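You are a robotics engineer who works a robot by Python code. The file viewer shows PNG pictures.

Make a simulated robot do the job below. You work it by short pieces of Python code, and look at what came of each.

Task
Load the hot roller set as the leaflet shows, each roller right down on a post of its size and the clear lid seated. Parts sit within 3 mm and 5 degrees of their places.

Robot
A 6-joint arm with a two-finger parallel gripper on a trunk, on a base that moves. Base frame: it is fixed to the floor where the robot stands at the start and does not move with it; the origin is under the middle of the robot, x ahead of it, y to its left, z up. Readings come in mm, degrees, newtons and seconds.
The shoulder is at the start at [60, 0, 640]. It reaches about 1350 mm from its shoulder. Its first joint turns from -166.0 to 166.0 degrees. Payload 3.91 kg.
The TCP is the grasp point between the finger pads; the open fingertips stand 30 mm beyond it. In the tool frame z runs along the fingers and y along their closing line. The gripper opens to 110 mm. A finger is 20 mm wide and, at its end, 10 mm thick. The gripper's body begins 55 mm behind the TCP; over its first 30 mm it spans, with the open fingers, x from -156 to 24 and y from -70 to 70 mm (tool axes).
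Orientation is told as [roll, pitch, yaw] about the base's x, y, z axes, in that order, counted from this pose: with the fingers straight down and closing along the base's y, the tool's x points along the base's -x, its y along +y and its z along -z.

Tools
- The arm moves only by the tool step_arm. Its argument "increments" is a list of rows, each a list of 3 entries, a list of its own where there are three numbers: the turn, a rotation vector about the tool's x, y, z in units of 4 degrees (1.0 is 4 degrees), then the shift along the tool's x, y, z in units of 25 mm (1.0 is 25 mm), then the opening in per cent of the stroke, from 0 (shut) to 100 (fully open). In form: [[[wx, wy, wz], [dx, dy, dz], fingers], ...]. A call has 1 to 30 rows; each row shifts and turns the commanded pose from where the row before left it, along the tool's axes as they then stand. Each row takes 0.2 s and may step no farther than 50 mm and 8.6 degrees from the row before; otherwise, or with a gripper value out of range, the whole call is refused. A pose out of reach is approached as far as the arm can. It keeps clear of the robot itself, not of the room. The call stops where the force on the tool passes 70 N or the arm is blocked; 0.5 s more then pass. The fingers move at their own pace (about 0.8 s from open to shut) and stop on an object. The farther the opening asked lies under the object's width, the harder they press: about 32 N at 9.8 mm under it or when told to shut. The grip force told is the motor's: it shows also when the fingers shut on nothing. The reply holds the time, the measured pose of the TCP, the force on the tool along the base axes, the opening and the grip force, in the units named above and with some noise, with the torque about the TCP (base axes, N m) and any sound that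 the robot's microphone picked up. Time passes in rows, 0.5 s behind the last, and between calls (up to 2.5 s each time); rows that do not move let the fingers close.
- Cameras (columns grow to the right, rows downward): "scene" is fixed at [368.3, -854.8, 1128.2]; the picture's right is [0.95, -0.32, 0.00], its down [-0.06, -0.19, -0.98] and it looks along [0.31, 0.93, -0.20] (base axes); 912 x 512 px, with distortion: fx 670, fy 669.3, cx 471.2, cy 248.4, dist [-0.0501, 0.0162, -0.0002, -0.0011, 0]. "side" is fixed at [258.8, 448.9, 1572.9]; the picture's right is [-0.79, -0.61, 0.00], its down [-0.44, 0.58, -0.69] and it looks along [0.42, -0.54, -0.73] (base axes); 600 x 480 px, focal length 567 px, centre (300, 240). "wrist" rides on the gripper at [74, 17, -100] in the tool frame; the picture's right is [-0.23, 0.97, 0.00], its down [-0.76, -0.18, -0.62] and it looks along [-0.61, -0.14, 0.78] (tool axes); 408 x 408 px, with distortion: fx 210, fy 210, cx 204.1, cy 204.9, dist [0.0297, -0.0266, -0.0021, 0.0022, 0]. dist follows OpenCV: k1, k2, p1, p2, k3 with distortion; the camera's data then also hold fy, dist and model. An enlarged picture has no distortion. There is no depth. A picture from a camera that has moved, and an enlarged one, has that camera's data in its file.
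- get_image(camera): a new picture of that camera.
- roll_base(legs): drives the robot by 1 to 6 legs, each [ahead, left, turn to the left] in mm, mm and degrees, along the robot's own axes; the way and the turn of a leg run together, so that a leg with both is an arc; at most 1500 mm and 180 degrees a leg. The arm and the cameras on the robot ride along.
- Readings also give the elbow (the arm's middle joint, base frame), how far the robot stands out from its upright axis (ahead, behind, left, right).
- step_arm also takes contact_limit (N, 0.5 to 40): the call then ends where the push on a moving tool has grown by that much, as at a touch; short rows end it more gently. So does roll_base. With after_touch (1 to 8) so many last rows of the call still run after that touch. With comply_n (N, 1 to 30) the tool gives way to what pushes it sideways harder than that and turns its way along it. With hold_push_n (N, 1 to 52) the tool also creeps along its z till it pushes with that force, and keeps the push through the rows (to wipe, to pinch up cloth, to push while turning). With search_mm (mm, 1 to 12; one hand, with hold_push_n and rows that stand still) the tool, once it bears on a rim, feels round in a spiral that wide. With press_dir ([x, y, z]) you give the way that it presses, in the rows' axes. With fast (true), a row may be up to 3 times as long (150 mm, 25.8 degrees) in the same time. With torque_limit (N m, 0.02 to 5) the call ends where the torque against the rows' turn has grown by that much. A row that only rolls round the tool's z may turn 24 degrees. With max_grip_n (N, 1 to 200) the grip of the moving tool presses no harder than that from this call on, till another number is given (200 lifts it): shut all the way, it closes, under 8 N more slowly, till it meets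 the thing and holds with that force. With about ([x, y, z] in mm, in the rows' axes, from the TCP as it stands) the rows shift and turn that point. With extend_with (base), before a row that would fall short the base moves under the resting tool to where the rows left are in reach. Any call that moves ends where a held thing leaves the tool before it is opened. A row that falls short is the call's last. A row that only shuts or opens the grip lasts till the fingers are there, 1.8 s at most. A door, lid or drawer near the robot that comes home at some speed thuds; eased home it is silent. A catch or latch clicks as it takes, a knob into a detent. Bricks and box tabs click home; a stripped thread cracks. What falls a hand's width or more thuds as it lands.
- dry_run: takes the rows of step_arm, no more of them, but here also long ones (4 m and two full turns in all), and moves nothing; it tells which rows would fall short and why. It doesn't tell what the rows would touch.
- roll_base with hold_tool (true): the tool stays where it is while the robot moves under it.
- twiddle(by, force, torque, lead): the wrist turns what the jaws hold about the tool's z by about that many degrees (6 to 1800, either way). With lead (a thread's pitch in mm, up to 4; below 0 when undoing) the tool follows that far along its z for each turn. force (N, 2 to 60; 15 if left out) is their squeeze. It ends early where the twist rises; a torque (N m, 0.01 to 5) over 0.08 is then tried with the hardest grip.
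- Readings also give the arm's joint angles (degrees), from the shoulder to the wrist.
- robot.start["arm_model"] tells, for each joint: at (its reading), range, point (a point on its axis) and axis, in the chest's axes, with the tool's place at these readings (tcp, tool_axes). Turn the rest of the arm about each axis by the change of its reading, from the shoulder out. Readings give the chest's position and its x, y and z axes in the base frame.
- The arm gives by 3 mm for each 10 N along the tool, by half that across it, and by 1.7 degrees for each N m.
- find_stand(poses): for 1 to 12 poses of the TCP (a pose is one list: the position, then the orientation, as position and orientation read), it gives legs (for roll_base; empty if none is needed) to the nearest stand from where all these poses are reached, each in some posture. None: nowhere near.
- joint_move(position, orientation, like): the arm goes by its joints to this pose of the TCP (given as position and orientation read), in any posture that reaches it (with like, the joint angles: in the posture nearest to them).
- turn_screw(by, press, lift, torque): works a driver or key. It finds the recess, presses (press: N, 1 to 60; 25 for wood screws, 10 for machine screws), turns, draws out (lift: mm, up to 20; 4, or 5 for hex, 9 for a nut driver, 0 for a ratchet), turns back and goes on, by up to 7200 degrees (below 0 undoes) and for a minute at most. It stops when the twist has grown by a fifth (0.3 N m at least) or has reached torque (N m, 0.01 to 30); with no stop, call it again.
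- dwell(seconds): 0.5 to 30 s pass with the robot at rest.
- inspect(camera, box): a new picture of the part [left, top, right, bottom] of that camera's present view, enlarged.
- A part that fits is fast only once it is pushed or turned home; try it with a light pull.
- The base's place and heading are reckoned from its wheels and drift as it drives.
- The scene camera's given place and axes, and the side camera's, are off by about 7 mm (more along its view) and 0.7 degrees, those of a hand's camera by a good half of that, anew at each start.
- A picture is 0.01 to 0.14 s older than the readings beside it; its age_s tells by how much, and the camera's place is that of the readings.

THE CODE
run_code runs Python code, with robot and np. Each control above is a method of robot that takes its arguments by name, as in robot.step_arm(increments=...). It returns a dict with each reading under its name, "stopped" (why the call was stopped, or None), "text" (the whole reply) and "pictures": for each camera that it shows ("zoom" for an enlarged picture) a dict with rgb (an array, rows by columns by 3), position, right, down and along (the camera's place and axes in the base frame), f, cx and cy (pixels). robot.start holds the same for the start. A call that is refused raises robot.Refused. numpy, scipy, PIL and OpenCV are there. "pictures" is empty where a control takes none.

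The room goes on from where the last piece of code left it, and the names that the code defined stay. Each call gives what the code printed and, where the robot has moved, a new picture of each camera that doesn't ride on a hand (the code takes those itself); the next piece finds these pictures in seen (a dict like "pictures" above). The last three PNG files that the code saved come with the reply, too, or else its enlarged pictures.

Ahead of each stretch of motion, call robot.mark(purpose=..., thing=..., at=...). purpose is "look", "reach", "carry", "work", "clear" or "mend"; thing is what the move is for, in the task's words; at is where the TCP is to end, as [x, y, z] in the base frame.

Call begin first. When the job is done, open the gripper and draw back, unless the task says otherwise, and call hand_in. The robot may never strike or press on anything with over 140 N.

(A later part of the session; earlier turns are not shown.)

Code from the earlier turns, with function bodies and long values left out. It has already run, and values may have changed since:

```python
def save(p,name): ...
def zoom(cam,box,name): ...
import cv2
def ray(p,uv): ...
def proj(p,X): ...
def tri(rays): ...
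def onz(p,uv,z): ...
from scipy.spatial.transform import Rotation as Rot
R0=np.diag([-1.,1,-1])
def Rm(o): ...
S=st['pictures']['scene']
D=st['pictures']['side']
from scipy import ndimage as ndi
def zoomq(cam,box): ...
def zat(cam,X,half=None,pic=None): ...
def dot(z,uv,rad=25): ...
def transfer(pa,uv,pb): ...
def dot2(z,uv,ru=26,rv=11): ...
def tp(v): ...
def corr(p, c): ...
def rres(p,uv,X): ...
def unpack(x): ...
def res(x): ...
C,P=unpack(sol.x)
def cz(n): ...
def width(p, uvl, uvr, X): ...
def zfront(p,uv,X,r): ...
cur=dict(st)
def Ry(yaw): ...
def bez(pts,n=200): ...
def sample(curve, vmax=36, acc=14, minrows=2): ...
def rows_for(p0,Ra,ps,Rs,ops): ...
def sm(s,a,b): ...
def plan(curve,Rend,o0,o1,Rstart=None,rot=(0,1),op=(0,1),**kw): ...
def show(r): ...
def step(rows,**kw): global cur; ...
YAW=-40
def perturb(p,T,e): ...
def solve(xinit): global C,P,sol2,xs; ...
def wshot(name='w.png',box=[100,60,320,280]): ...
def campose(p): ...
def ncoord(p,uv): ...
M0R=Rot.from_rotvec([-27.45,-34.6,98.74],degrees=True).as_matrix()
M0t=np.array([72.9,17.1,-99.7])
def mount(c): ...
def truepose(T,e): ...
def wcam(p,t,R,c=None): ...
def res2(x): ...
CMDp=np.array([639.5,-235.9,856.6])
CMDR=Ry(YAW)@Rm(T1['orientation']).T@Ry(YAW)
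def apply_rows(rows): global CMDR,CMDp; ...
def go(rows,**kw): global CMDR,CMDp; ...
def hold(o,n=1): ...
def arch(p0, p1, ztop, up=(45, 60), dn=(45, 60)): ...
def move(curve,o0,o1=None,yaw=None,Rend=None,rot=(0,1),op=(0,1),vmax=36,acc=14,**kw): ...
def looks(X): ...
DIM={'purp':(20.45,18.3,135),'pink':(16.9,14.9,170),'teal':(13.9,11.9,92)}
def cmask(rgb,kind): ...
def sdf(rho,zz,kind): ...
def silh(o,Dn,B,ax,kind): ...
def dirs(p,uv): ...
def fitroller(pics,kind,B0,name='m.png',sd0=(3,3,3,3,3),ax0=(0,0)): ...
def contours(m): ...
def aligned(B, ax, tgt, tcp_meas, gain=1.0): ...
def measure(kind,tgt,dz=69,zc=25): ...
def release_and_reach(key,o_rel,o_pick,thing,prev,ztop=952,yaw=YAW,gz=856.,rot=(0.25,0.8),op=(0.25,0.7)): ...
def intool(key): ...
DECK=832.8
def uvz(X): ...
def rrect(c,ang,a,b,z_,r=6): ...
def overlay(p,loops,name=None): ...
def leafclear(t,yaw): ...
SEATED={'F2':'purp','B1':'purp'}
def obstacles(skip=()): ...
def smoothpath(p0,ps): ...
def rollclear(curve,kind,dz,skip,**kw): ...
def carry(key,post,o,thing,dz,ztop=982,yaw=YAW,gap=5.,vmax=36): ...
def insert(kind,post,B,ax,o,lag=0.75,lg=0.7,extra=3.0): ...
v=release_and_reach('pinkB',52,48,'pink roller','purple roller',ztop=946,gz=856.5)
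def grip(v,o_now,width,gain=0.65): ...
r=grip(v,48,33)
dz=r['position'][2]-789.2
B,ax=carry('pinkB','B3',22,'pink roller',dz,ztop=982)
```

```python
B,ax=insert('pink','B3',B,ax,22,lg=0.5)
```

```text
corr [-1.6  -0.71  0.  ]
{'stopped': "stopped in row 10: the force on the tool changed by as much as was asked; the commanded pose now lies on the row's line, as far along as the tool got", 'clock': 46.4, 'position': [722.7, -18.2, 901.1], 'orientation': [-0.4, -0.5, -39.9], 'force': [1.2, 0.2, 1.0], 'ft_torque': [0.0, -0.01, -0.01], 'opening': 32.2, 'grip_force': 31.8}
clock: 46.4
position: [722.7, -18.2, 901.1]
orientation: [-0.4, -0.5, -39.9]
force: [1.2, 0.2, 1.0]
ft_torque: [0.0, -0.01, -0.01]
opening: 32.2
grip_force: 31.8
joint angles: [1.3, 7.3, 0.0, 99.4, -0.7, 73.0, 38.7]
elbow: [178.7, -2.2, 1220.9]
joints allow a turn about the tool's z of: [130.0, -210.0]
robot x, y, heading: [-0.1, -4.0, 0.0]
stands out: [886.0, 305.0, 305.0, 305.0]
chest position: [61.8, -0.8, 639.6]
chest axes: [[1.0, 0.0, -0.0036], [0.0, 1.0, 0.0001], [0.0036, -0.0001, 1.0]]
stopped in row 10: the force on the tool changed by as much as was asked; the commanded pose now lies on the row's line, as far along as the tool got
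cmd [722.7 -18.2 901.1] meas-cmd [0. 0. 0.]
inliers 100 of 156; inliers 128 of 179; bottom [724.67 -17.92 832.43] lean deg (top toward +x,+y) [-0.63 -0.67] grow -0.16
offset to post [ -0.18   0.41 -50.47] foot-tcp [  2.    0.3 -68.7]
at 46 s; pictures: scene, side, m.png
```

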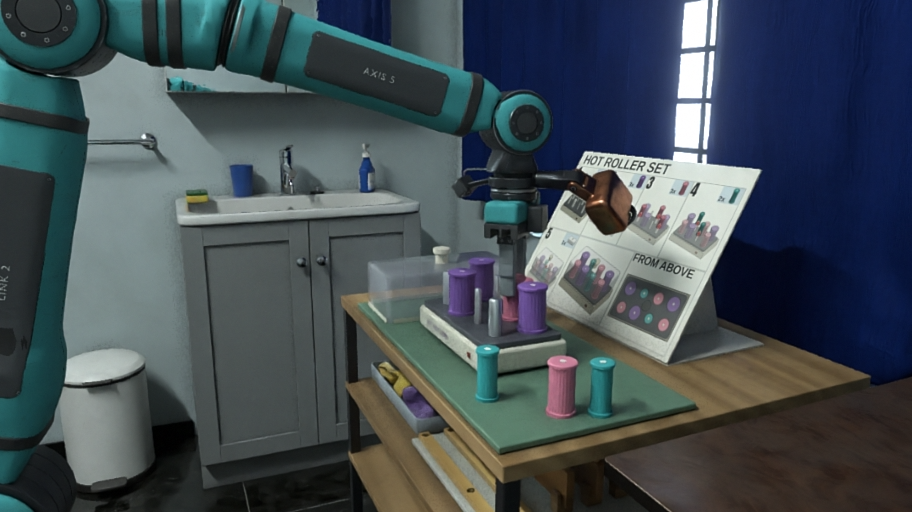

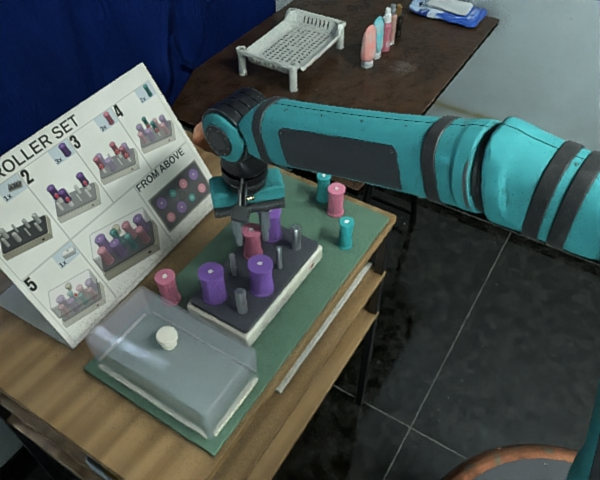

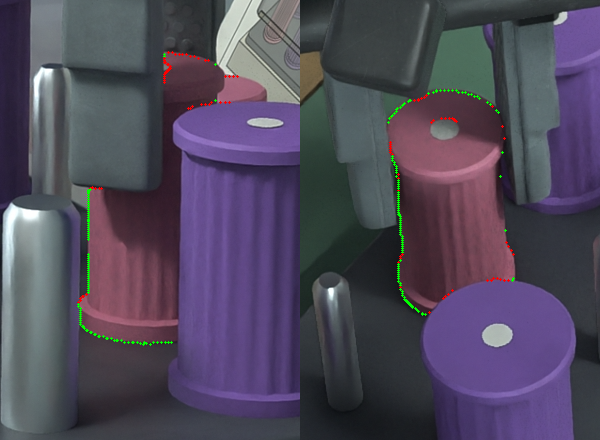

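```python
CMDp=np.array([723.4,-18.2,901.1]); CMDR=Rot.from_rotvec([-0.665,0.075,0],degrees=True).as_matrix()@Ry(YAW)
import re
def go(rows,**kw):
    global CMDp,CMDR
    r=step(rows,**kw)
    if r['stopped']:
        m=re.search(r'row (\d+)',r['stopped']); n=int(m.group(1)) if m else len(rows)
        apply_rows(rows[:n]); d=CMDR@np.array(rows[n-1][1]); 
        if np.linalg.norm(d)>0:
            d/=np.linalg.norm(d); CMDp=CMDp+d*((np.array(r['position'])-CMDp)@d)
    else: apply_rows(rows)
    print('cmd',CMDp.round(1),'meas-cmd',(np.array(r['position'])-CMDp).round(1))
    return r
v=release_and_reach('pinkC',43,47,'pink roller','pink roller',ztop=948,gz=857.,yaw=-62,rot=(0.15,0.65))
```

```text
{'stopped': None, 'clock': 46.9, 'position': [722.6, -17.9, 900.8], 'orientation': [-0.5, -0.5, -39.9], 'force': [0.6, -0.4, -0.5], 'ft_torque': [0.02, -0.02, -0.01], 'opening': 43.7, 'grip_force': 0.1}
cmd [723.4 -18.2 901.1] meas-cmd [-0.8  0.3 -0.3]
rows 11
{'stopped': None, 'clock': 50.3, 'position': [796.4, 117.9, 857.9], 'orientation': [0.1, -0.2, -61.9], 'force': [0.2, -0.1, -0.1], 'ft_torque': [-0.03, 0.01, 0.01], 'opening': 47.4, 'grip_force': 0.1}
cmd [796.8 119.5 857. ] meas-cmd [-0.4 -1.6  0.9]
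dot area 3622 roller in tool [0.3 0.1 6.7] by readings [1.2 1.1 6.7]
at 50 s; pictures: scene, side, w.png
```

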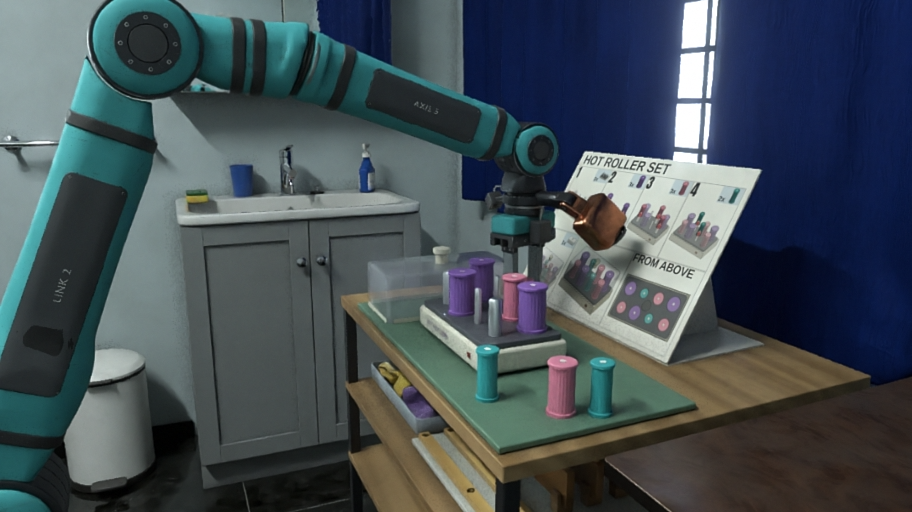

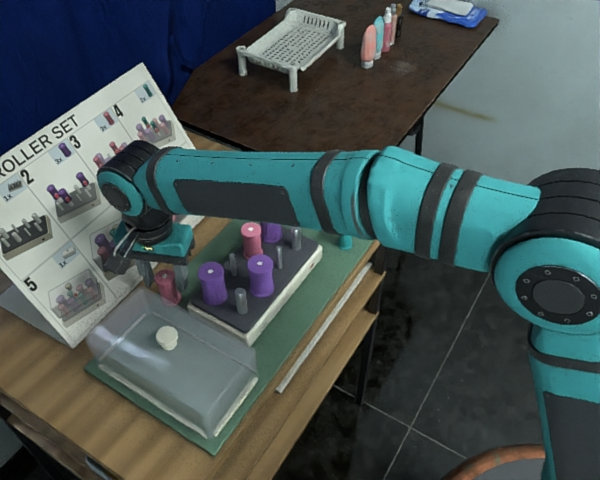

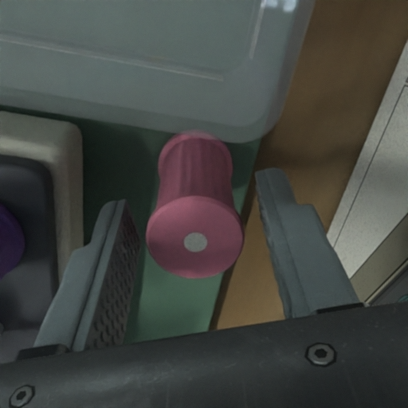

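```python
r=grip(v,47,33)
dz=r['position'][2]-789.2
assert r['grip_force']>20 and r['opening']>29
B,ax=carry('pinkC','F1',22,'pink roller',dz,ztop=985,vmax=32)
```

```text
{'stopped': None, 'clock': 51.0, 'position': [796.9, 118.0, 858.4], 'orientation': [0.0, -0.2, -61.9], 'force': [-0.1, -0.8, 1.4], 'ft_torque': [-0.06, -0.01, 0.04], 'opening': 32.2, 'grip_force': 32.1}
cmd [796.8 119.5 857. ] meas-cmd [ 0.1 -1.5  1.4]
[('F1', 4.9), ('B1', 9.7), ('F2', 16.6)]
rows 11
{'stopped': None, 'clock': 53.7, 'position': [660.8, 81.7, 960.3], 'orientation': [-0.1, 0.2, -39.9], 'force': [0.2, -0.5, 0.3], 'ft_torque': [-0.01, 0.01, 0.02], 'opening': 32.2, 'grip_force': 31.4}
cmd [659.   83.8 957.1] meas-cmd [ 1.8 -2.1  3.2]
inliers 136 of 156; inliers 180 of 237; bottom [660.36  85.26 889.99] lean deg (top toward +x,+y) [ 0.12 -1.06] grow -0.17
offset to post [1.32 1.48 7.08] foot-tcp [ -0.4   3.6 -70.3]
at 54 s; pictures: scene, side, m.png
```

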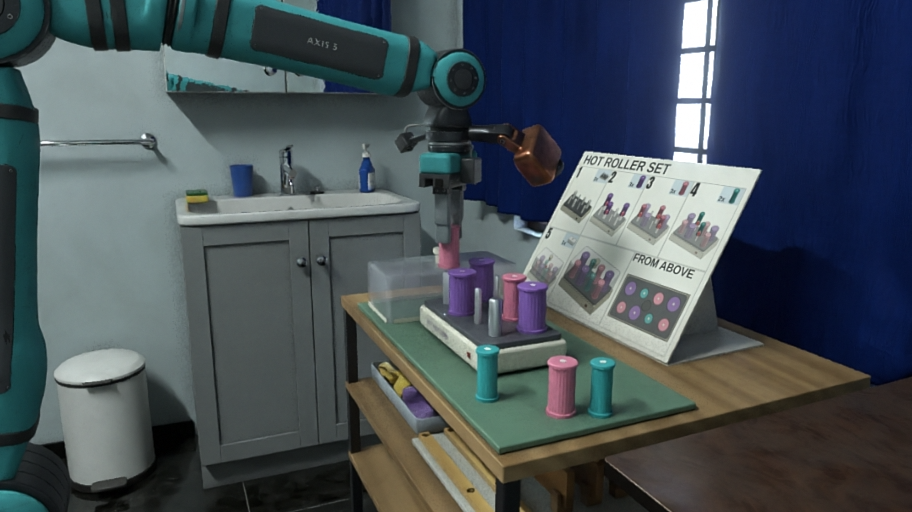

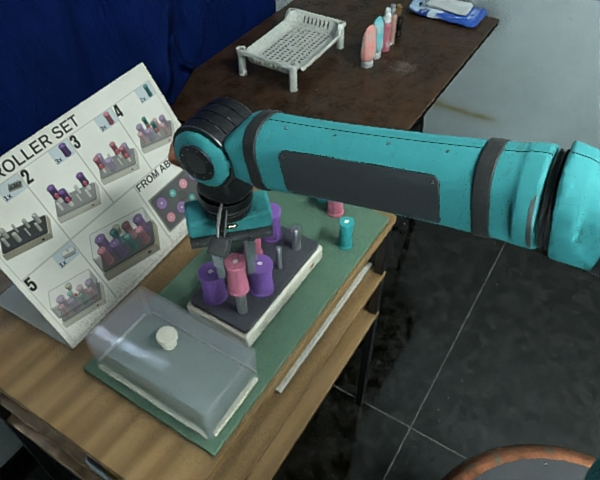

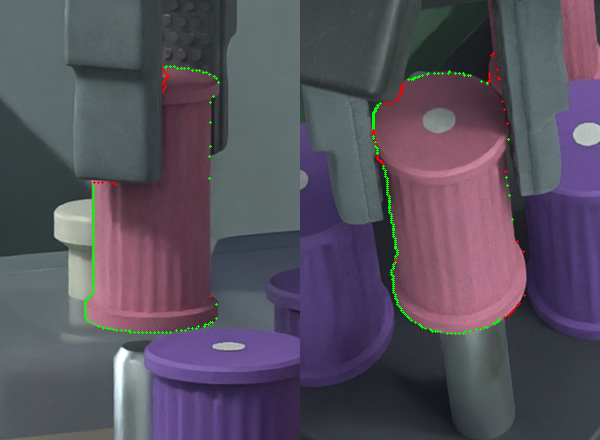

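```python
def camtcp():
    q=robot.get_image(camera='wrist')['pictures']['wrist']; o,A=campose(q); R=A@M0R.T
    return o-R@M0t,R,q
t,R,q=camtcp(); print(t.round(1),'cam-cmd',(t-CMDp).round(1),Rot.from_matrix(R@R0.T).as_euler('xyz',degrees=True).round(2))
zz=robot.inspect(camera='wrist',box=[150,115,260,225])['pictures']['zoom']; save(zz,'c.png')
Bw,axw=fitroller([wcam(zz,t,R)],'pink',t-[0,0,69.5],name='m2.png',sd0=(3,3,0.3,3,3))
print('wrist: foot-tcp',(Bw-t).round(2),'to post',(Bw-P['F1']).round(2))
```

```text
[660.2  84.8 961.1] cam-cmd [1.2 1.  3.9] [ -0.09   0.21 -39.92]
inliers 236 of 266; bottom [659.64  85.55 891.71] lean deg (top toward +x,+y) [-0.28  0.51] grow 0.08
wrist: foot-tcp [ -0.61   0.72 -69.34] to post [0.59 1.77 8.81]
at 54 s; pictures: c.png, m2.png
```

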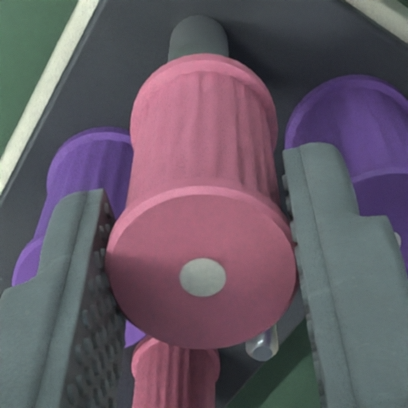

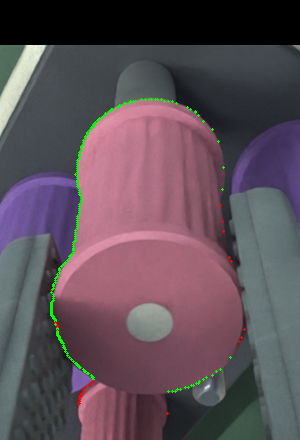

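```python
def measure(kind,tgt,dz=69,zc=25):
    t,R,q=camtcp(); X=t-[0,0,dz]
    a=zat('scene',X+[0,0,zc],pic=corr(S,C['scene'])); b=zat('side',X+[0,0,zc],pic=corr(D,C['side']))
    B,ax=fitroller([corr(a,C['scene']),corr(b,C['side'])],kind,X)
    zz=robot.inspect(camera='wrist',box=[150,115,260,225])['pictures']['zoom']
    Bw,axw=fitroller([wcam(zz,t,R)],kind,np.r_[B[:2],X[2]],name='m2.png',sd0=(3,3,0.3,3,3))
    print('offset to post',(B-tgt).round(2),'wrist says',(Bw-tgt).round(2),'foot-tcp',(B-t).round(1),'cam-cmd',(t-CMDp).round(1))
    ax=(ax+axw)/2
    return B,ax/np.linalg.norm(ax)
def insert(kind,post,B,ax,o,lag=0.6,lg=0.7,extra=3.0):
    tgt=P[post]; t,R,q=camtcp()
    if np.degrees(np.arccos(ax[2]))<0.7: lg=0
    Q=Rot.from_rotvec(np.cross(ax,[0,0,1.])*lg).as_matrix(); lever=t-B
    corr_=np.r_[tgt[:2]-B[:2]+lag*(t-CMDp)[:2],0]; print('corr',corr_.round(2))
    p1=CMDp+corr_+(Q@lever-lever); Rn=Q@CMDR
    gap=B[2]-tgt[2]; tot=B[2]-DECK+extra-(t[2]-CMDp[2])*0.7
    ds=[gap*0.3,gap*0.7,gap+3,gap+8,gap+18,gap+28,gap+38,tot-7,tot-3,tot]
    ps=[p1+[0,0,-d] for d in ds]
    r=go(rows_for(CMDp,CMDR,ps,[Rn]*len(ps),[o]*len(ps)),contact_limit=8)
    B,ax=measure(kind,tgt,lever[2])
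    if B[2]<834: SEATED[post]=kind
    return B,ax
ax=(ax+axw)/2; ax/=np.linalg.norm(ax)
B,ax=insert('pink','F1',B,ax,22)
```

```text
corr [-0.59 -0.86  0.  ]
{'stopped': None, 'clock': 56.6, 'position': [657.7, 83.1, 902.2], 'orientation': [0.0, -0.3, -40.0], 'force': [1.9, -1.3, 3.1], 'ft_torque': [-0.02, 0.0, 0.02], 'opening': 32.2, 'grip_force': 31.8}
cmd [658.4  82.9 899.7] meas-cmd [-0.7  0.2  2.5]
inliers 37 of 68; inliers 147 of 204; bottom [658.56  84.57 833.02] lean deg (top toward +x,+y) [-0.47 -0.49] grow 0.04
inliers 230 of 243; bottom [658.05  86.11 835.69] lean deg (top toward +x,+y) [-0.79  0.82] grow -0.01
offset to post [ -0.48   0.79 -49.89] wrist says [ -1.     2.33 -47.22] foot-tcp [  0.1  -0.6 -70.7] cam-cmd [0.  2.3 4. ]
at 57 s; pictures: scene, side, m.png, m2.png
```

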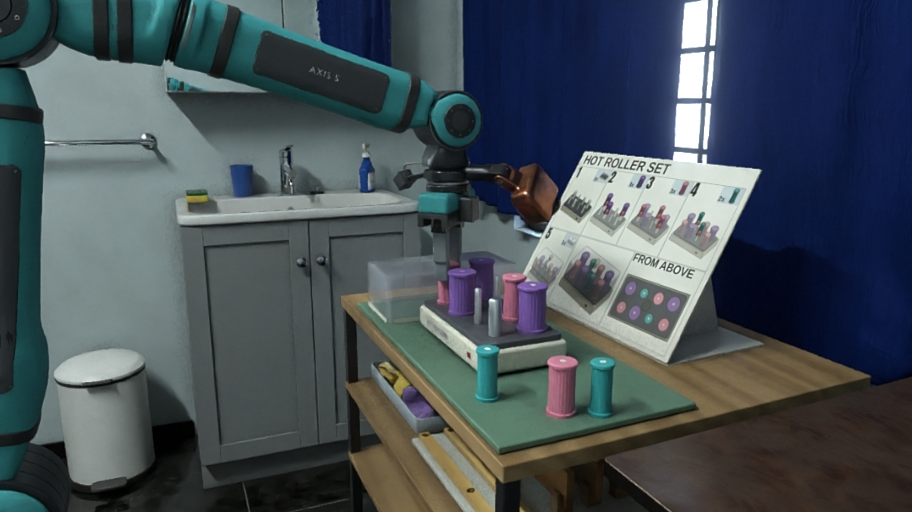

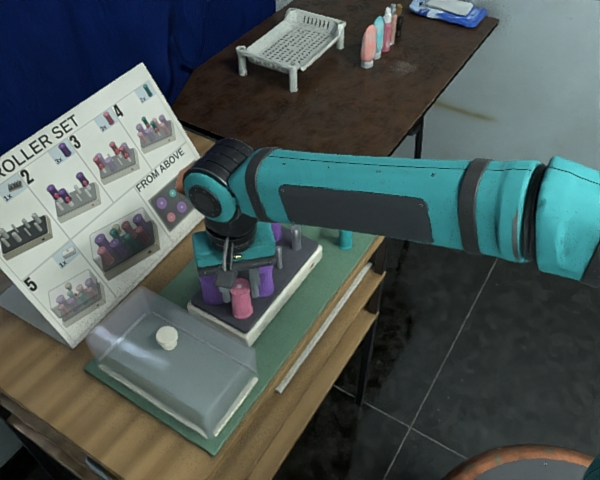

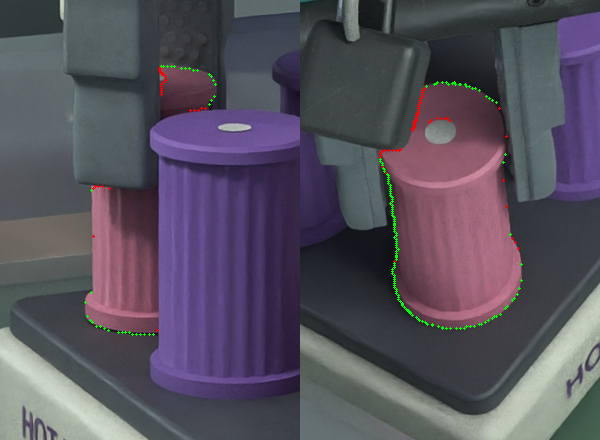

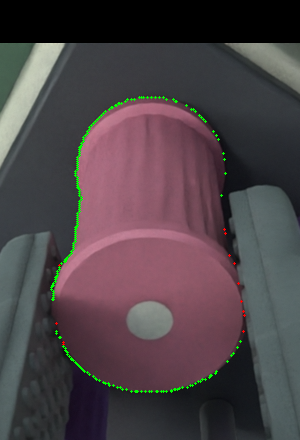

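```python
_camtcp=camtcp
def camtcp():
    t,R,q=_camtcp(); return (t+np.array(cur['position']))/2,R,q
v=release_and_reach('pinkA',43,48,'pink roller','pink roller',ztop=950,gz=856.5,op=(0.2,0.7))
```

```text
{'stopped': None, 'clock': 57.1, 'position': [659.1, 82.6, 900.7], 'orientation': [-0.1, -0.3, -39.9], 'force': [-0.1, 0.3, -0.2], 'ft_torque': [-0.03, -0.02, 0.0], 'opening': 43.4, 'grip_force': 0.1}
cmd [658.4  82.9 899.7] meas-cmd [ 0.7 -0.3  1. ]
rows 16
{'stopped': None, 'clock': 61.2, 'position': [696.5, -231.2, 857.8], 'orientation': [-0.2, -0.2, -39.9], 'force': [0.5, 0.2, -0.3], 'ft_torque': [0.0, 0.01, -0.02], 'opening': 47.8, 'grip_force': 0.0}
cmd [ 696.9 -230.7  856.5] meas-cmd [-0.4 -0.5  1.3]
dot area 3644 roller in tool [0.2 0.1 6.6] by readings [0.1 0.6 6.6]
at 61 s; pictures: scene, side, w.png
```

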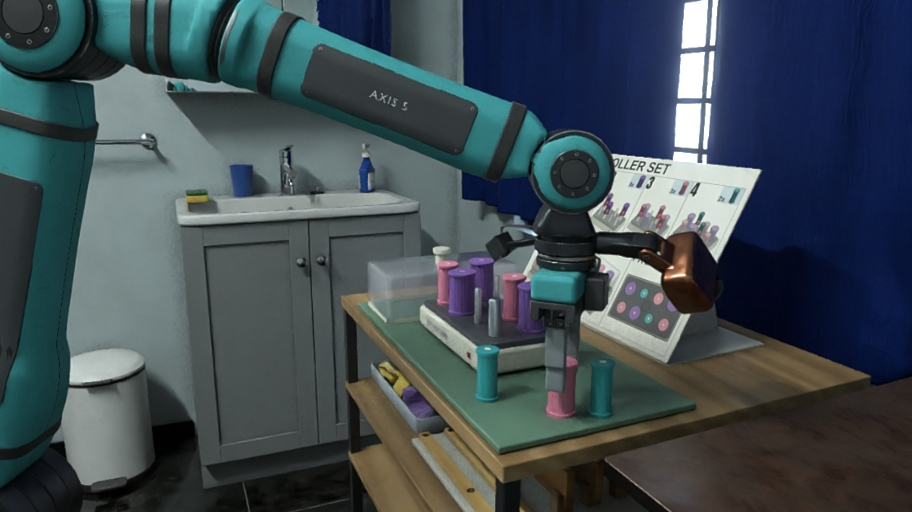

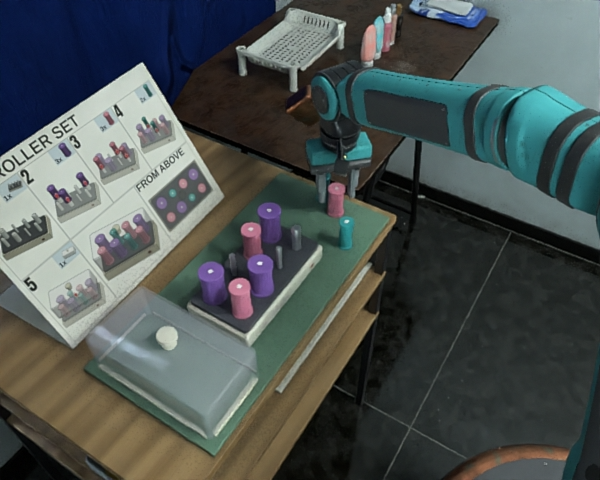

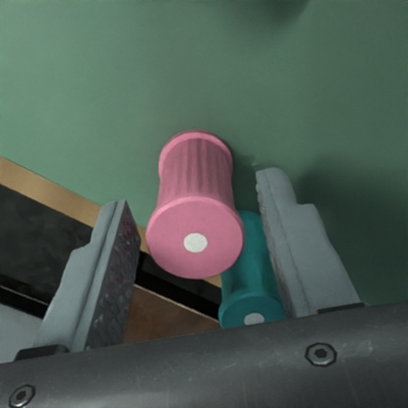

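```python
r=grip(v,48,33)
dz=r['position'][2]-789.2
assert r['grip_force']>20 and r['opening']>29
B,ax=carry('pinkA','F4',22,'pink roller',dz,ztop=974)
```

```text
{'stopped': None, 'clock': 61.8, 'position': [696.1, -230.1, 857.2], 'orientation': [-0.3, -0.1, -39.9], 'force': [-0.1, -0.5, 0.2], 'ft_torque': [-0.03, 0.0, 0.05], 'opening': 32.6, 'grip_force': 31.5}
cmd [ 696.9 -230.7  856.5] meas-cmd [-0.8  0.6  0.7]
[('F4', 4.9), ('tealB', 13.5), ('B4', 18.5)]
rows 10
{'stopped': None, 'clock': 64.2, 'position': [675.2, -78.8, 957.3], 'orientation': [-0.4, -0.1, -39.9], 'force': [-0.7, -0.6, -0.4], 'ft_torque': [0.02, 0.0, 0.0], 'opening': 32.6, 'grip_force': 32.1}
cmd [674.3 -77.3 955.9] meas-cmd [ 0.9 -1.5  1.4]
inliers 205 of 251; inliers 142 of 213; bottom [674.45 -78.42 889.44] lean deg (top toward +x,+y) [ 0.12 -0.08] grow -0.06
inliers 220 of 230; bottom [673.99 -78.17 889.74] lean deg (top toward +x,+y) [-0.16  0.77] grow -0.21
offset to post [ 0.18 -1.15  6.53] wrist says [-0.28 -0.89  6.83] foot-tcp [ -0.1  -0.2 -68.3] cam-cmd [ 0.3 -1.   1.8]
at 64 s; pictures: scene, side, m.png, m2.png
```

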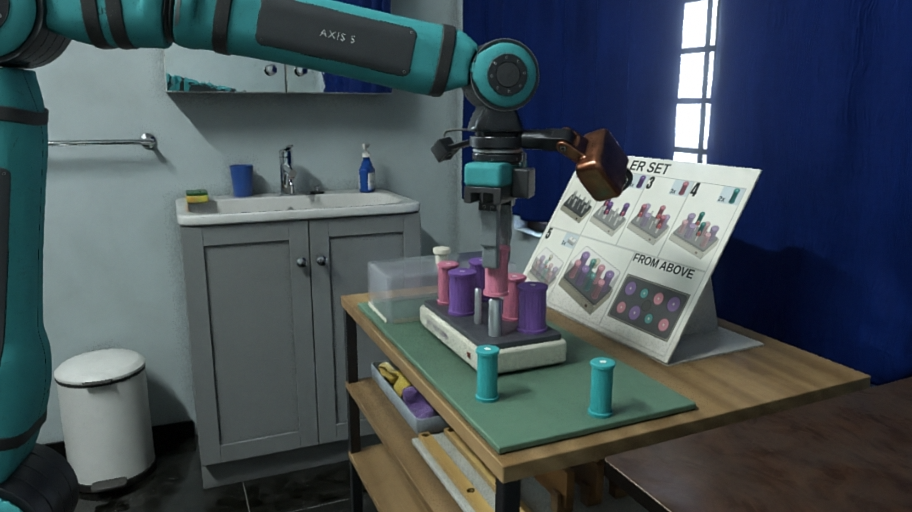

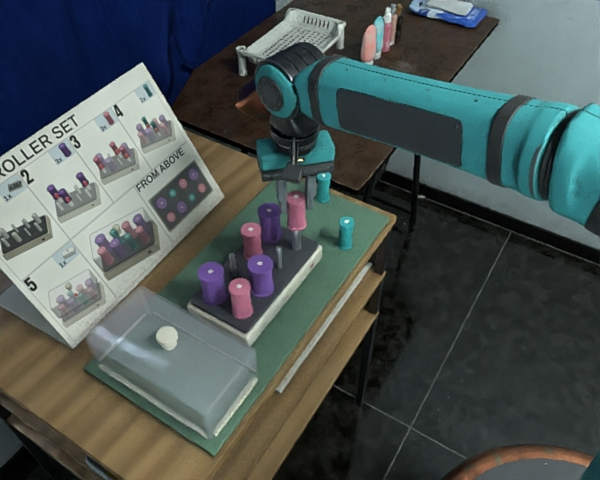

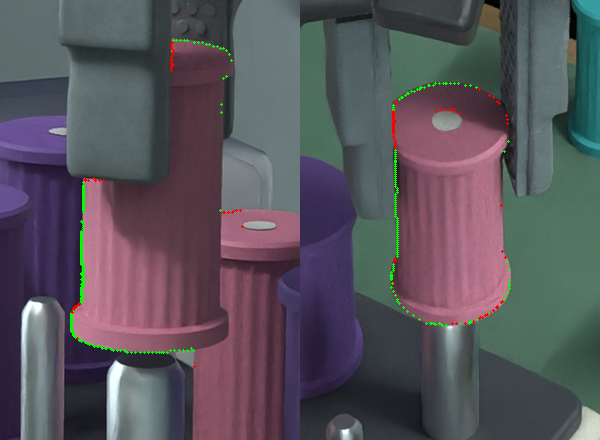

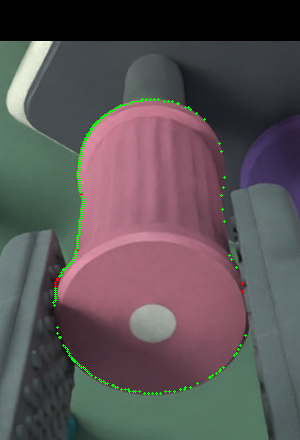

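```python
B,ax=insert('pink','F4',B,ax,22)
assert 'F4' in SEATED
v=release_and_reach('tealB',43,42,'teal roller','pink roller',ztop=945,gz=856.5)
```

```text
corr [0.02 0.55 0.  ]
{'stopped': "stopped in row 10: the force on the tool changed by as much as was asked; the commanded pose now lies on the row's line, as far along as the tool got", 'clock': 67.7, 'position': [674.1, -77.2, 901.4], 'orientation': [-0.3, -0.1, -39.9], 'force': [-0.1, -0.1, 1.5], 'ft_torque': [0.01, -0.06, -0.03], 'opening': 32.6, 'grip_force': 32.6}
clock: 67.7
position: [674.1, -77.2, 901.4]
orientation: [-0.3, -0.1, -39.9]
force: [-0.1, -0.1, 1.5]
ft_torque: [0.01, -0.06, -0.03]
opening: 32.6
grip_force: 32.6
joint angles: [7.1, 3.2, 0.0, 104.2, -0.3, 72.4, 32.9]
elbow: [139.7, -11.9, 1228.2]
joints allow a turn about the tool's z of: [140.0, -200.0]
robot x, y, heading: [-0.1, -4.0, 0.0]
stands out: [837.0, 305.0, 305.0, 305.0]
chest position: [61.5, -0.9, 639.6]
chest axes: [[1.0, 0.0002, -0.0032], [-0.0002, 1.0, 0.0003], [0.0032, -0.0003, 1.0]]
stopped in row 10: the force on the tool changed by as much as was asked; the commanded pose now lies on the row's line, as far along as the tool got
cmd [674.3 -76.7 901.4] meas-cmd [-0.2 -0.5  0. ]
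inliers 156 of 251; inliers 126 of 184; bottom [674.07 -76.74 832.54] lean deg (top toward +x,+y) [0.15 0.29] grow 0.01
inliers 253 of 270; bottom [673.17 -76.34 833.5 ] lean deg (top toward +x,+y) [-0.18  0.88] grow -0.1
offset to post [ -0.2    0.54 -50.37] wrist says [ -1.1    0.94 -49.41] foot-tcp [  0.4  -0.5 -69.3] cam-cmd [-0.7  0.5  0.5]
{'stopped': None, 'clock': 68.2, 'position': [673.9, -75.4, 900.6], 'orientation': [-0.4, -0.1, -39.9], 'force': [-0.3, 0.5, -0.8], 'ft_torque': [0.02, -0.01, -0.02], 'opening': 43.1, 'grip_force': 0.0}
cmd [674.3 -76.7 901.4] meas-cmd [-0.4  1.3 -0.8]
rows 11
{'stopped': None, 'clock': 71.0, 'position': [738.3, -247.2, 857.0], 'orientation': [-0.2, 0.0, -39.9], 'force': [-0.8, -0.2, 0.2], 'ft_torque': [0.01, 0.01, 0.03], 'opening': 42.4, 'grip_force': 0.0}
cmd [ 738.3 -246.5  856.5] meas-cmd [ 0.  -0.7  0.5]
dot area 3703 roller in tool [ 0.6 -0.   5.8] by readings [0.5 0.5 5.8]
at 71 s; pictures: scene, side, m.png, m2.png, w.png
```

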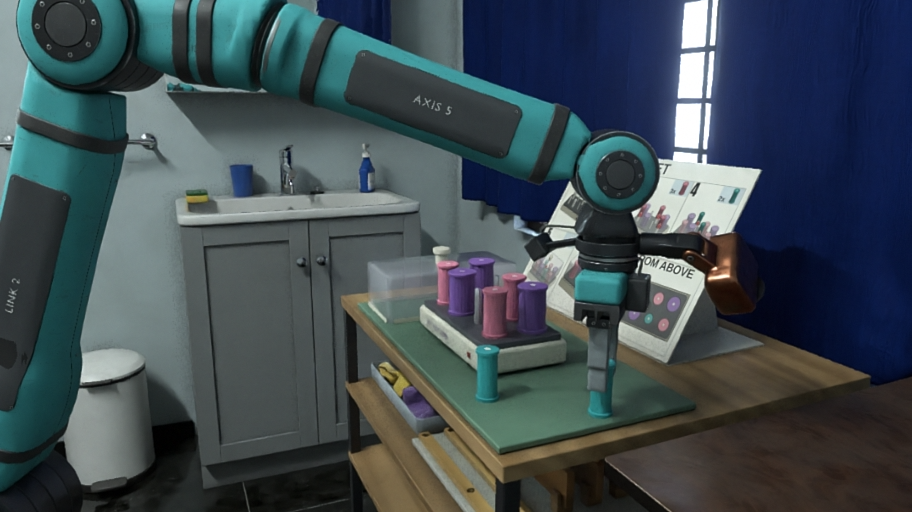

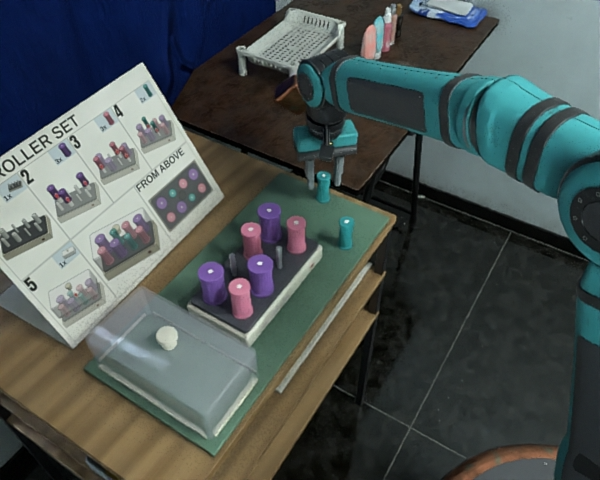

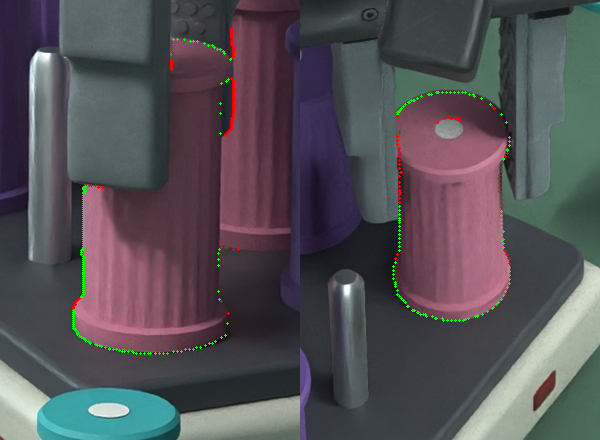

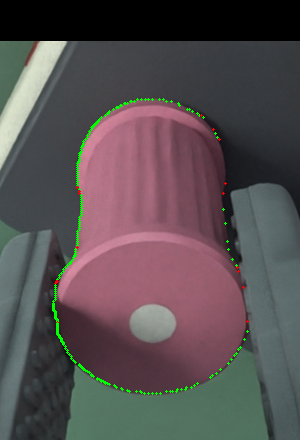

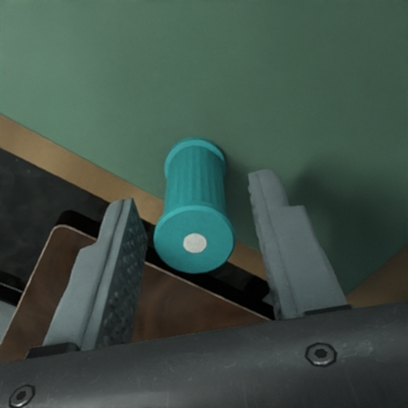

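```python
r=grip(v,42,27)
dz=r['position'][2]-789.2
assert r['grip_force']>20 and r['opening']>23
B,ax=carry('tealB','B2',16,'teal roller',dz,ztop=982)
```

```text
{'stopped': None, 'clock': 71.5, 'position': [738.6, -247.6, 856.5], 'orientation': [0.0, 0.1, -39.9], 'force': [0.1, -0.7, 0.4], 'ft_torque': [0.04, 0.01, 0.0], 'opening': 26.9, 'grip_force': 31.8}
cmd [ 738.3 -246.5  856.5] meas-cmd [ 0.3 -1.1  0. ]
[('B2', 4.9), ('B3', 11.1), ('B4', 19.2)]
rows 14
{'stopped': None, 'clock': 74.8, 'position': [717.0, 36.3, 955.8], 'orientation': [-0.2, 0.0, -40.0], 'force': [-0.6, 0.2, -1.3], 'ft_torque': [0.01, 0.02, 0.0], 'opening': 26.9, 'grip_force': 32.1}
cmd [719.8  35.4 955.2] meas-cmd [-2.8  0.9  0.6]
inliers 109 of 169; inliers 174 of 208; bottom [716.54  37.32 886.89] lean deg (top toward +x,+y) [ 0.57 -0.29] grow -0.31
inliers 241 of 260; bottom [710.67  42.96 905.97] lean deg (top toward +x,+y) [-1.77  3.78] grow -1.86
offset to post [-3.24  1.96  3.99] wrist says [-9.11  7.61 23.06] foot-tcp [ -0.5   1.3 -68.7] cam-cmd [-2.7  0.6  0.4]
at 75 s; pictures: scene, side, m.png, m2.png
```

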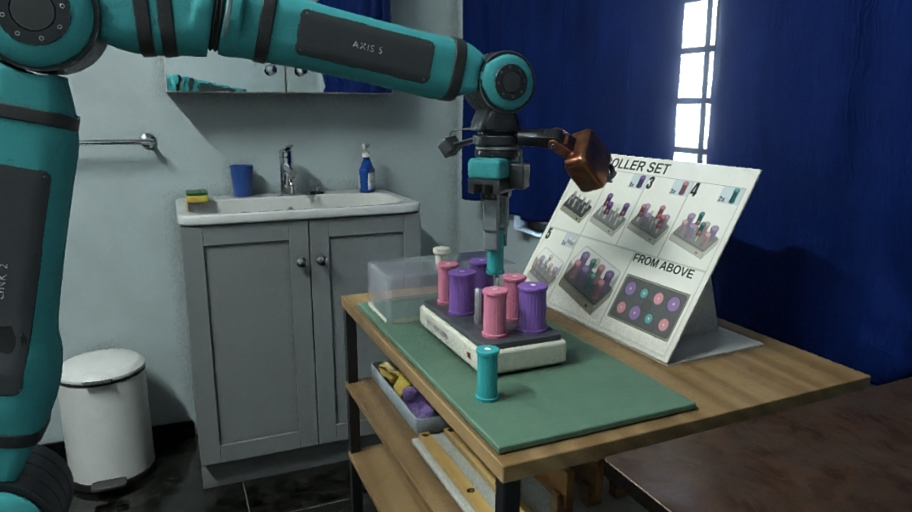

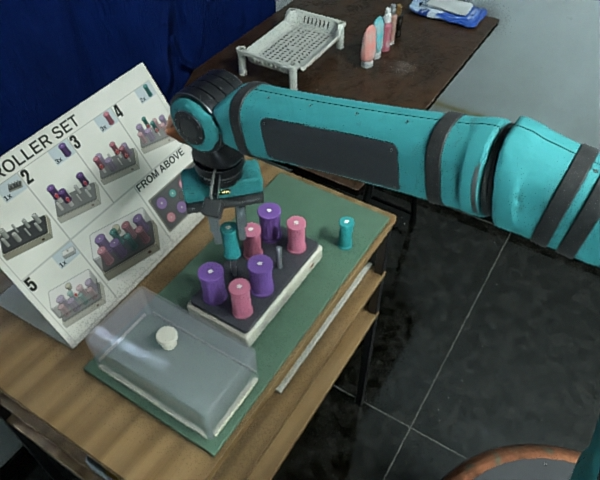

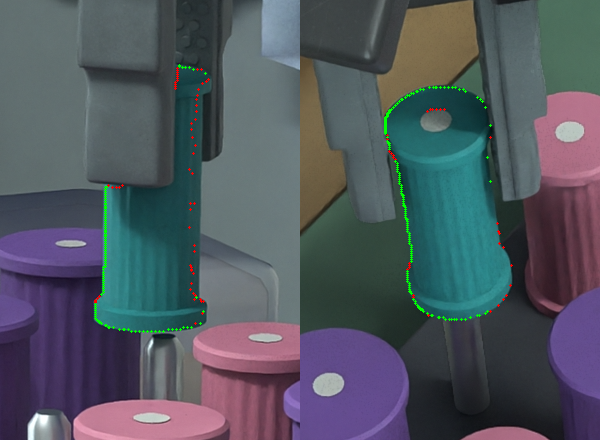

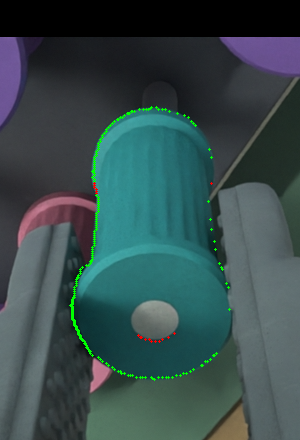

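```python
def cmask(rgb,kind):
    hsv=cv2.cvtColor(cv2.GaussianBlur(rgb,(0,0),0.8),cv2.COLOR_RGB2HSV).astype(float)
    h0=DIM[kind][2]; dh=np.abs((hsv[...,0]-h0+90)%180-90)
    smin={'purp':85,'pink':70,'teal':95}[kind]
    m=(dh<{'purp':14,'pink':12,'teal':9}[kind])&(hsv[...,1]>smin)&(hsv[...,2]>25)
    return ndi.binary_fill_holes(ndi.binary_opening(ndi.binary_closing(m,iterations=2),iterations=2))
def measure(kind,tgt,dz=69,zc=25):
    t,R,q=camtcp(); X=t-[0,0,dz]
    a=zat('scene',X+[0,0,zc],pic=corr(S,C['scene'])); b=zat('side',X+[0,0,zc],pic=corr(D,C['side']))
    B,ax=fitroller([corr(a,C['scene']),corr(b,C['side'])],kind,X)
    print('offset to post',(B-tgt).round(2),'foot-tcp',(B-t).round(1),'cam-cmd',(t-CMDp).round(1))
    return B,ax
B,ax=measure('teal',P['B2'],dz)
```

```text
inliers 113 of 148; inliers 162 of 189; bottom [716.65  37.46 887.  ] lean deg (top toward +x,+y) [ 0.12 -0.28] grow 0.07
offset to post [-3.13  2.11  4.09] foot-tcp [ -0.4   1.5 -68.6] cam-cmd [-2.7  0.6  0.4]
at 75 s; pictures: m.png
```

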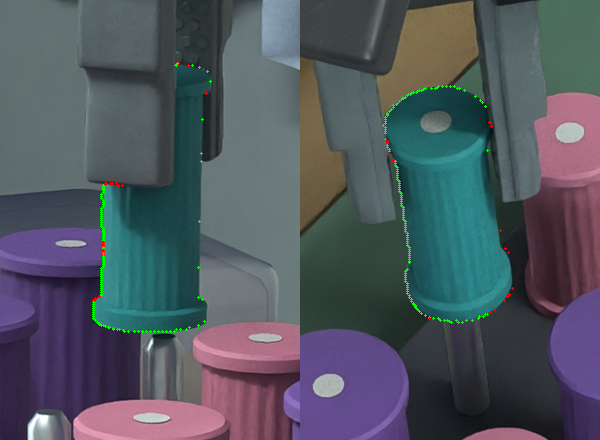

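```python
B,ax=insert('teal','B2',B,ax,16,extra=3.5)
```

```text
corr [ 1.5  -1.74  0.  ]
{'stopped': None, 'clock': 77.8, 'position': [720.4, 34.8, 900.2], 'orientation': [-0.1, 0.1, -39.9], 'force': [-3.2, 0.6, 3.7], 'ft_torque': [0.01, 0.06, -0.01], 'opening': 26.9, 'grip_force': 32.3}
cmd [721.3  33.6 897.8] meas-cmd [-0.9  1.2  2.4]
inliers 12 of 38; inliers 151 of 181; bottom [719.71  36.02 833.68] lean deg (top toward +x,+y) [ 0.57 -0.48] grow 0.13
offset to post [ -0.08   0.67 -49.23] foot-tcp [ -1.    1.1 -67.2] cam-cmd [-0.5  1.4  3.1]
at 78 s; pictures: scene, side, m.png
```

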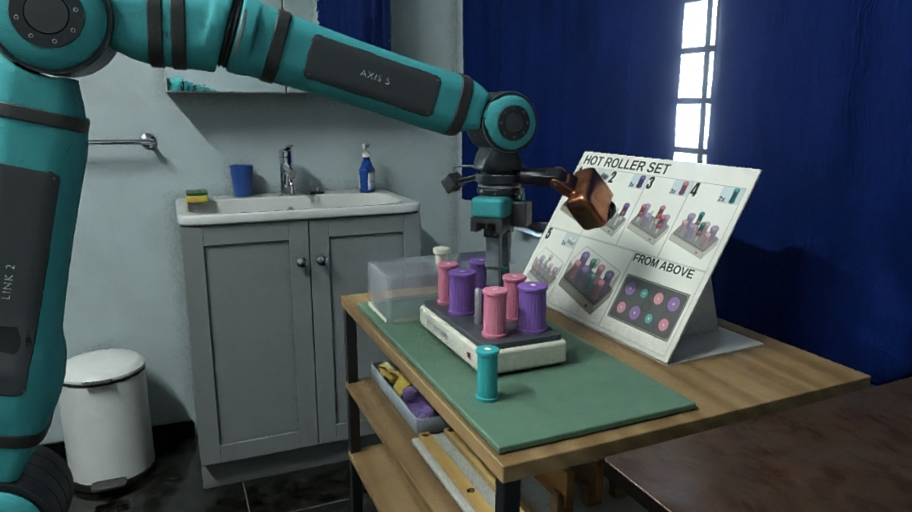

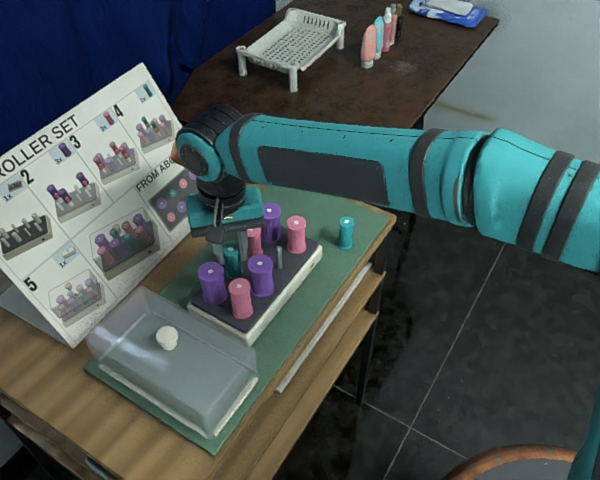

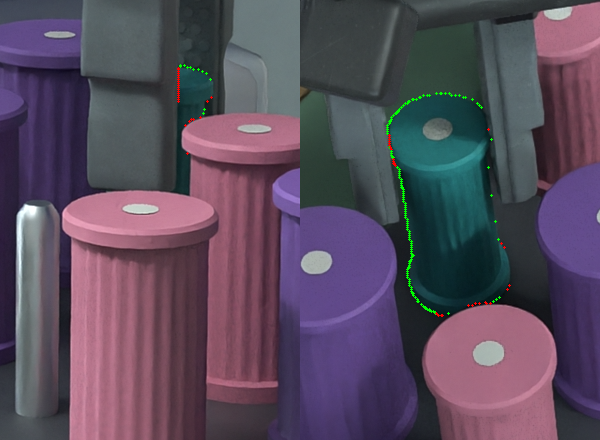

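```python
SEATED['B2']='teal'
v=release_and_reach('tealA',38,42,'teal roller','teal roller',ztop=950,gz=856.5)
```

```text
{'stopped': None, 'clock': 79.9, 'position': [719.5, 33.6, 901.6], 'orientation': [-0.1, 0.0, -39.9], 'force': [-0.4, -0.1, -0.2], 'ft_torque': [-0.02, 0.03, -0.03], 'opening': 37.6, 'grip_force': 0.1}
cmd [721.3  33.6 897.8] meas-cmd [-1.8 -0.   3.8]
rows 13
{'stopped': None, 'clock': 83.0, 'position': [628.5, -169.8, 855.0], 'orientation': [-0.1, 0.1, -39.9], 'force': [0.6, 0.5, -0.2], 'ft_torque': [0.01, 0.01, -0.01], 'opening': 41.6, 'grip_force': 0.1}
cmd [ 630.7 -168.7  856.5] meas-cmd [-2.2 -1.1 -1.5]
dot area 3649 roller in tool [-1.   1.3  3.8] by readings [-1.   2.2  3.8]
at 83 s; pictures: scene, side, w.png
```

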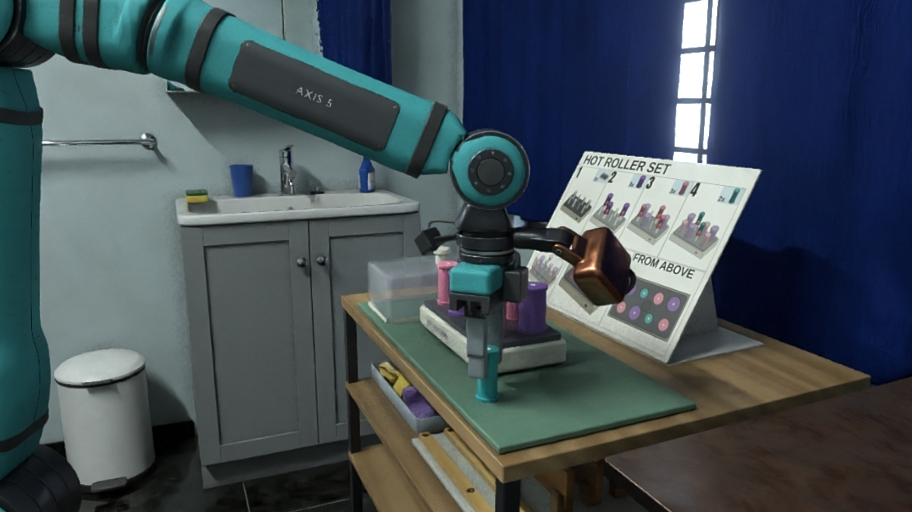

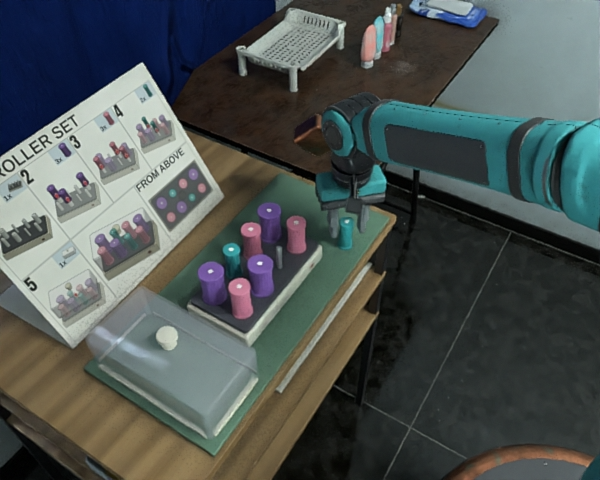

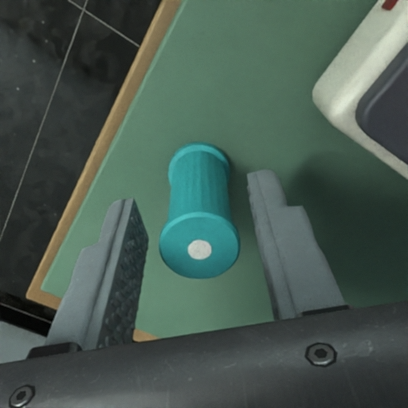

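```python
r=grip(v,42,27)
dz=r['position'][2]-789.2
assert r['grip_force']>20 and r['opening']>23
B,ax=carry('tealA','F3',16,'teal roller',dz,ztop=982,gap=5.5)
```

```text
{'stopped': None, 'clock': 83.7, 'position': [629.5, -168.4, 857.0], 'orientation': [0.0, -0.2, -39.8], 'force': [1.1, 0.7, 0.6], 'ft_torque': [0.02, 0.0, 0.0], 'opening': 26.6, 'grip_force': 31.5}
cmd [ 631.7 -168.5  856.5] meas-cmd [-2.2  0.1  0.5]
[('F3', 5.4), ('F4', 12.0), ('F2', 19.6)]
rows 11
{'stopped': None, 'clock': 86.5, 'position': [670.0, -23.7, 955.9], 'orientation': [0.0, -0.2, -39.8], 'force': [-0.5, -0.3, 0.6], 'ft_torque': [-0.02, 0.0, -0.01], 'opening': 26.6, 'grip_force': 31.9}
cmd [669.2 -23.6 956.2] meas-cmd [ 0.8 -0.1 -0.3]
inliers 128 of 172; inliers 142 of 183; bottom [671.51 -22.4  888.92] lean deg (top toward +x,+y) [-0.16 -1.53] grow -0.06
offset to post [2.31 1.19 6.01] foot-tcp [  1.2   0.5 -67.9] cam-cmd [1.1 0.7 0.6]
at 86 s; pictures: scene, side, m.png
```

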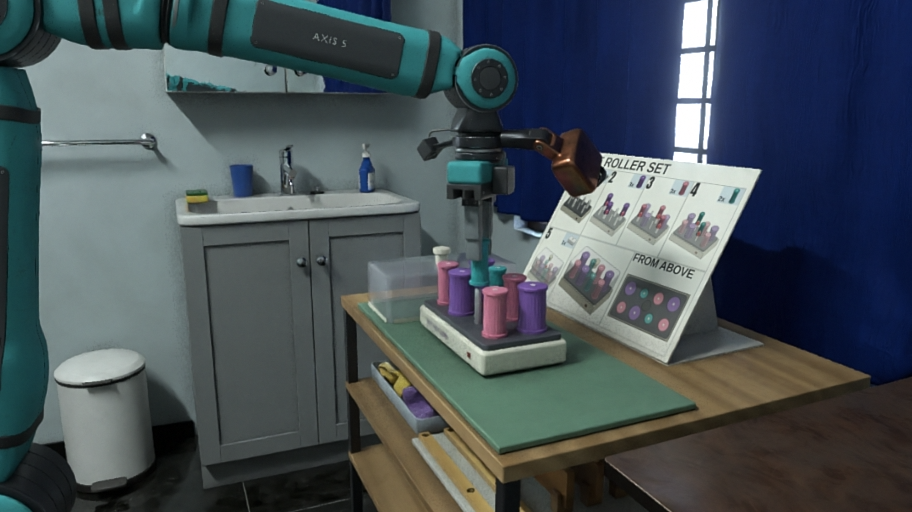

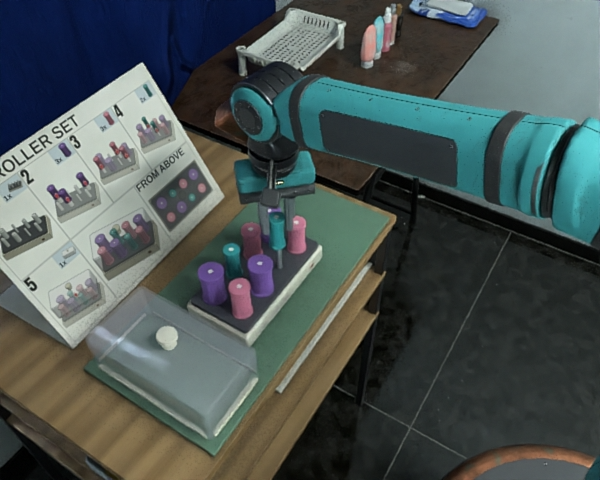

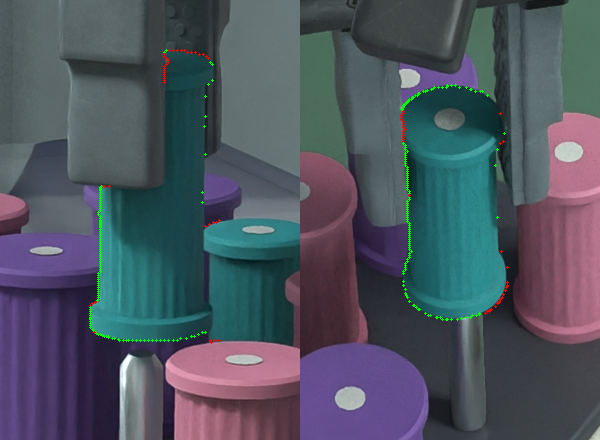

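```python
B,ax=insert('teal','F3',B,ax,16,lg=0.5,extra=3.5)
zoom('side',[75,325,175,405],'l1');zoom('side',[170,365,270,445],'l2')
```

```text
corr [-1.67 -0.77  0.  ]
{'stopped': None, 'clock': 89.5, 'position': [668.4, -23.4, 899.2], 'orientation': [-0.5, -0.6, -40.0], 'force': [2.0, 0.9, 6.8], 'ft_torque': [0.1, -0.02, -0.02], 'opening': 26.6, 'grip_force': 31.7}
cmd [667.6 -23.5 897. ] meas-cmd [0.8 0.1 2.2]
inliers 102 of 193; inliers 107 of 201; bottom [668.98 -22.76 832.44] lean deg (top toward +x,+y) [ 1.58 -1.94] grow 0.07
offset to post [ -0.21   0.83 -50.47] foot-tcp [  0.3  -0.3 -67.2] cam-cmd [1.1 1.  2.7]
l1 {'position': array([ 258.8,  448.9, 1572.9]), 'right': array([-0.793 , -0.6092,  0.    ]), 'down': array([-0.4436,  0.5774, -0.6854]), 'along': array([ 0.4176, -0.5435, -0.7281]), 'f': 3401.2, 'cx': 1350.0, 'cy': -510.0, 'age_s': 0.108} (480, 600, 3)
l2 {'position': array([ 258.8,  448.9, 1572.9]), 'right': array([-0.793 , -0.6092,  0.    ]), 'down': array([-0.4436,  0.5774, -0.6854]), 'along': array([ 0.4176, -0.5435, -0.7281]), 'f': 3401.2, 'cx': 780.0, 'cy': -750.0, 'age_s': 0.108} (480, 600, 3)
at 90 s; pictures: scene, side, m.png, l1.png, l2.png
```

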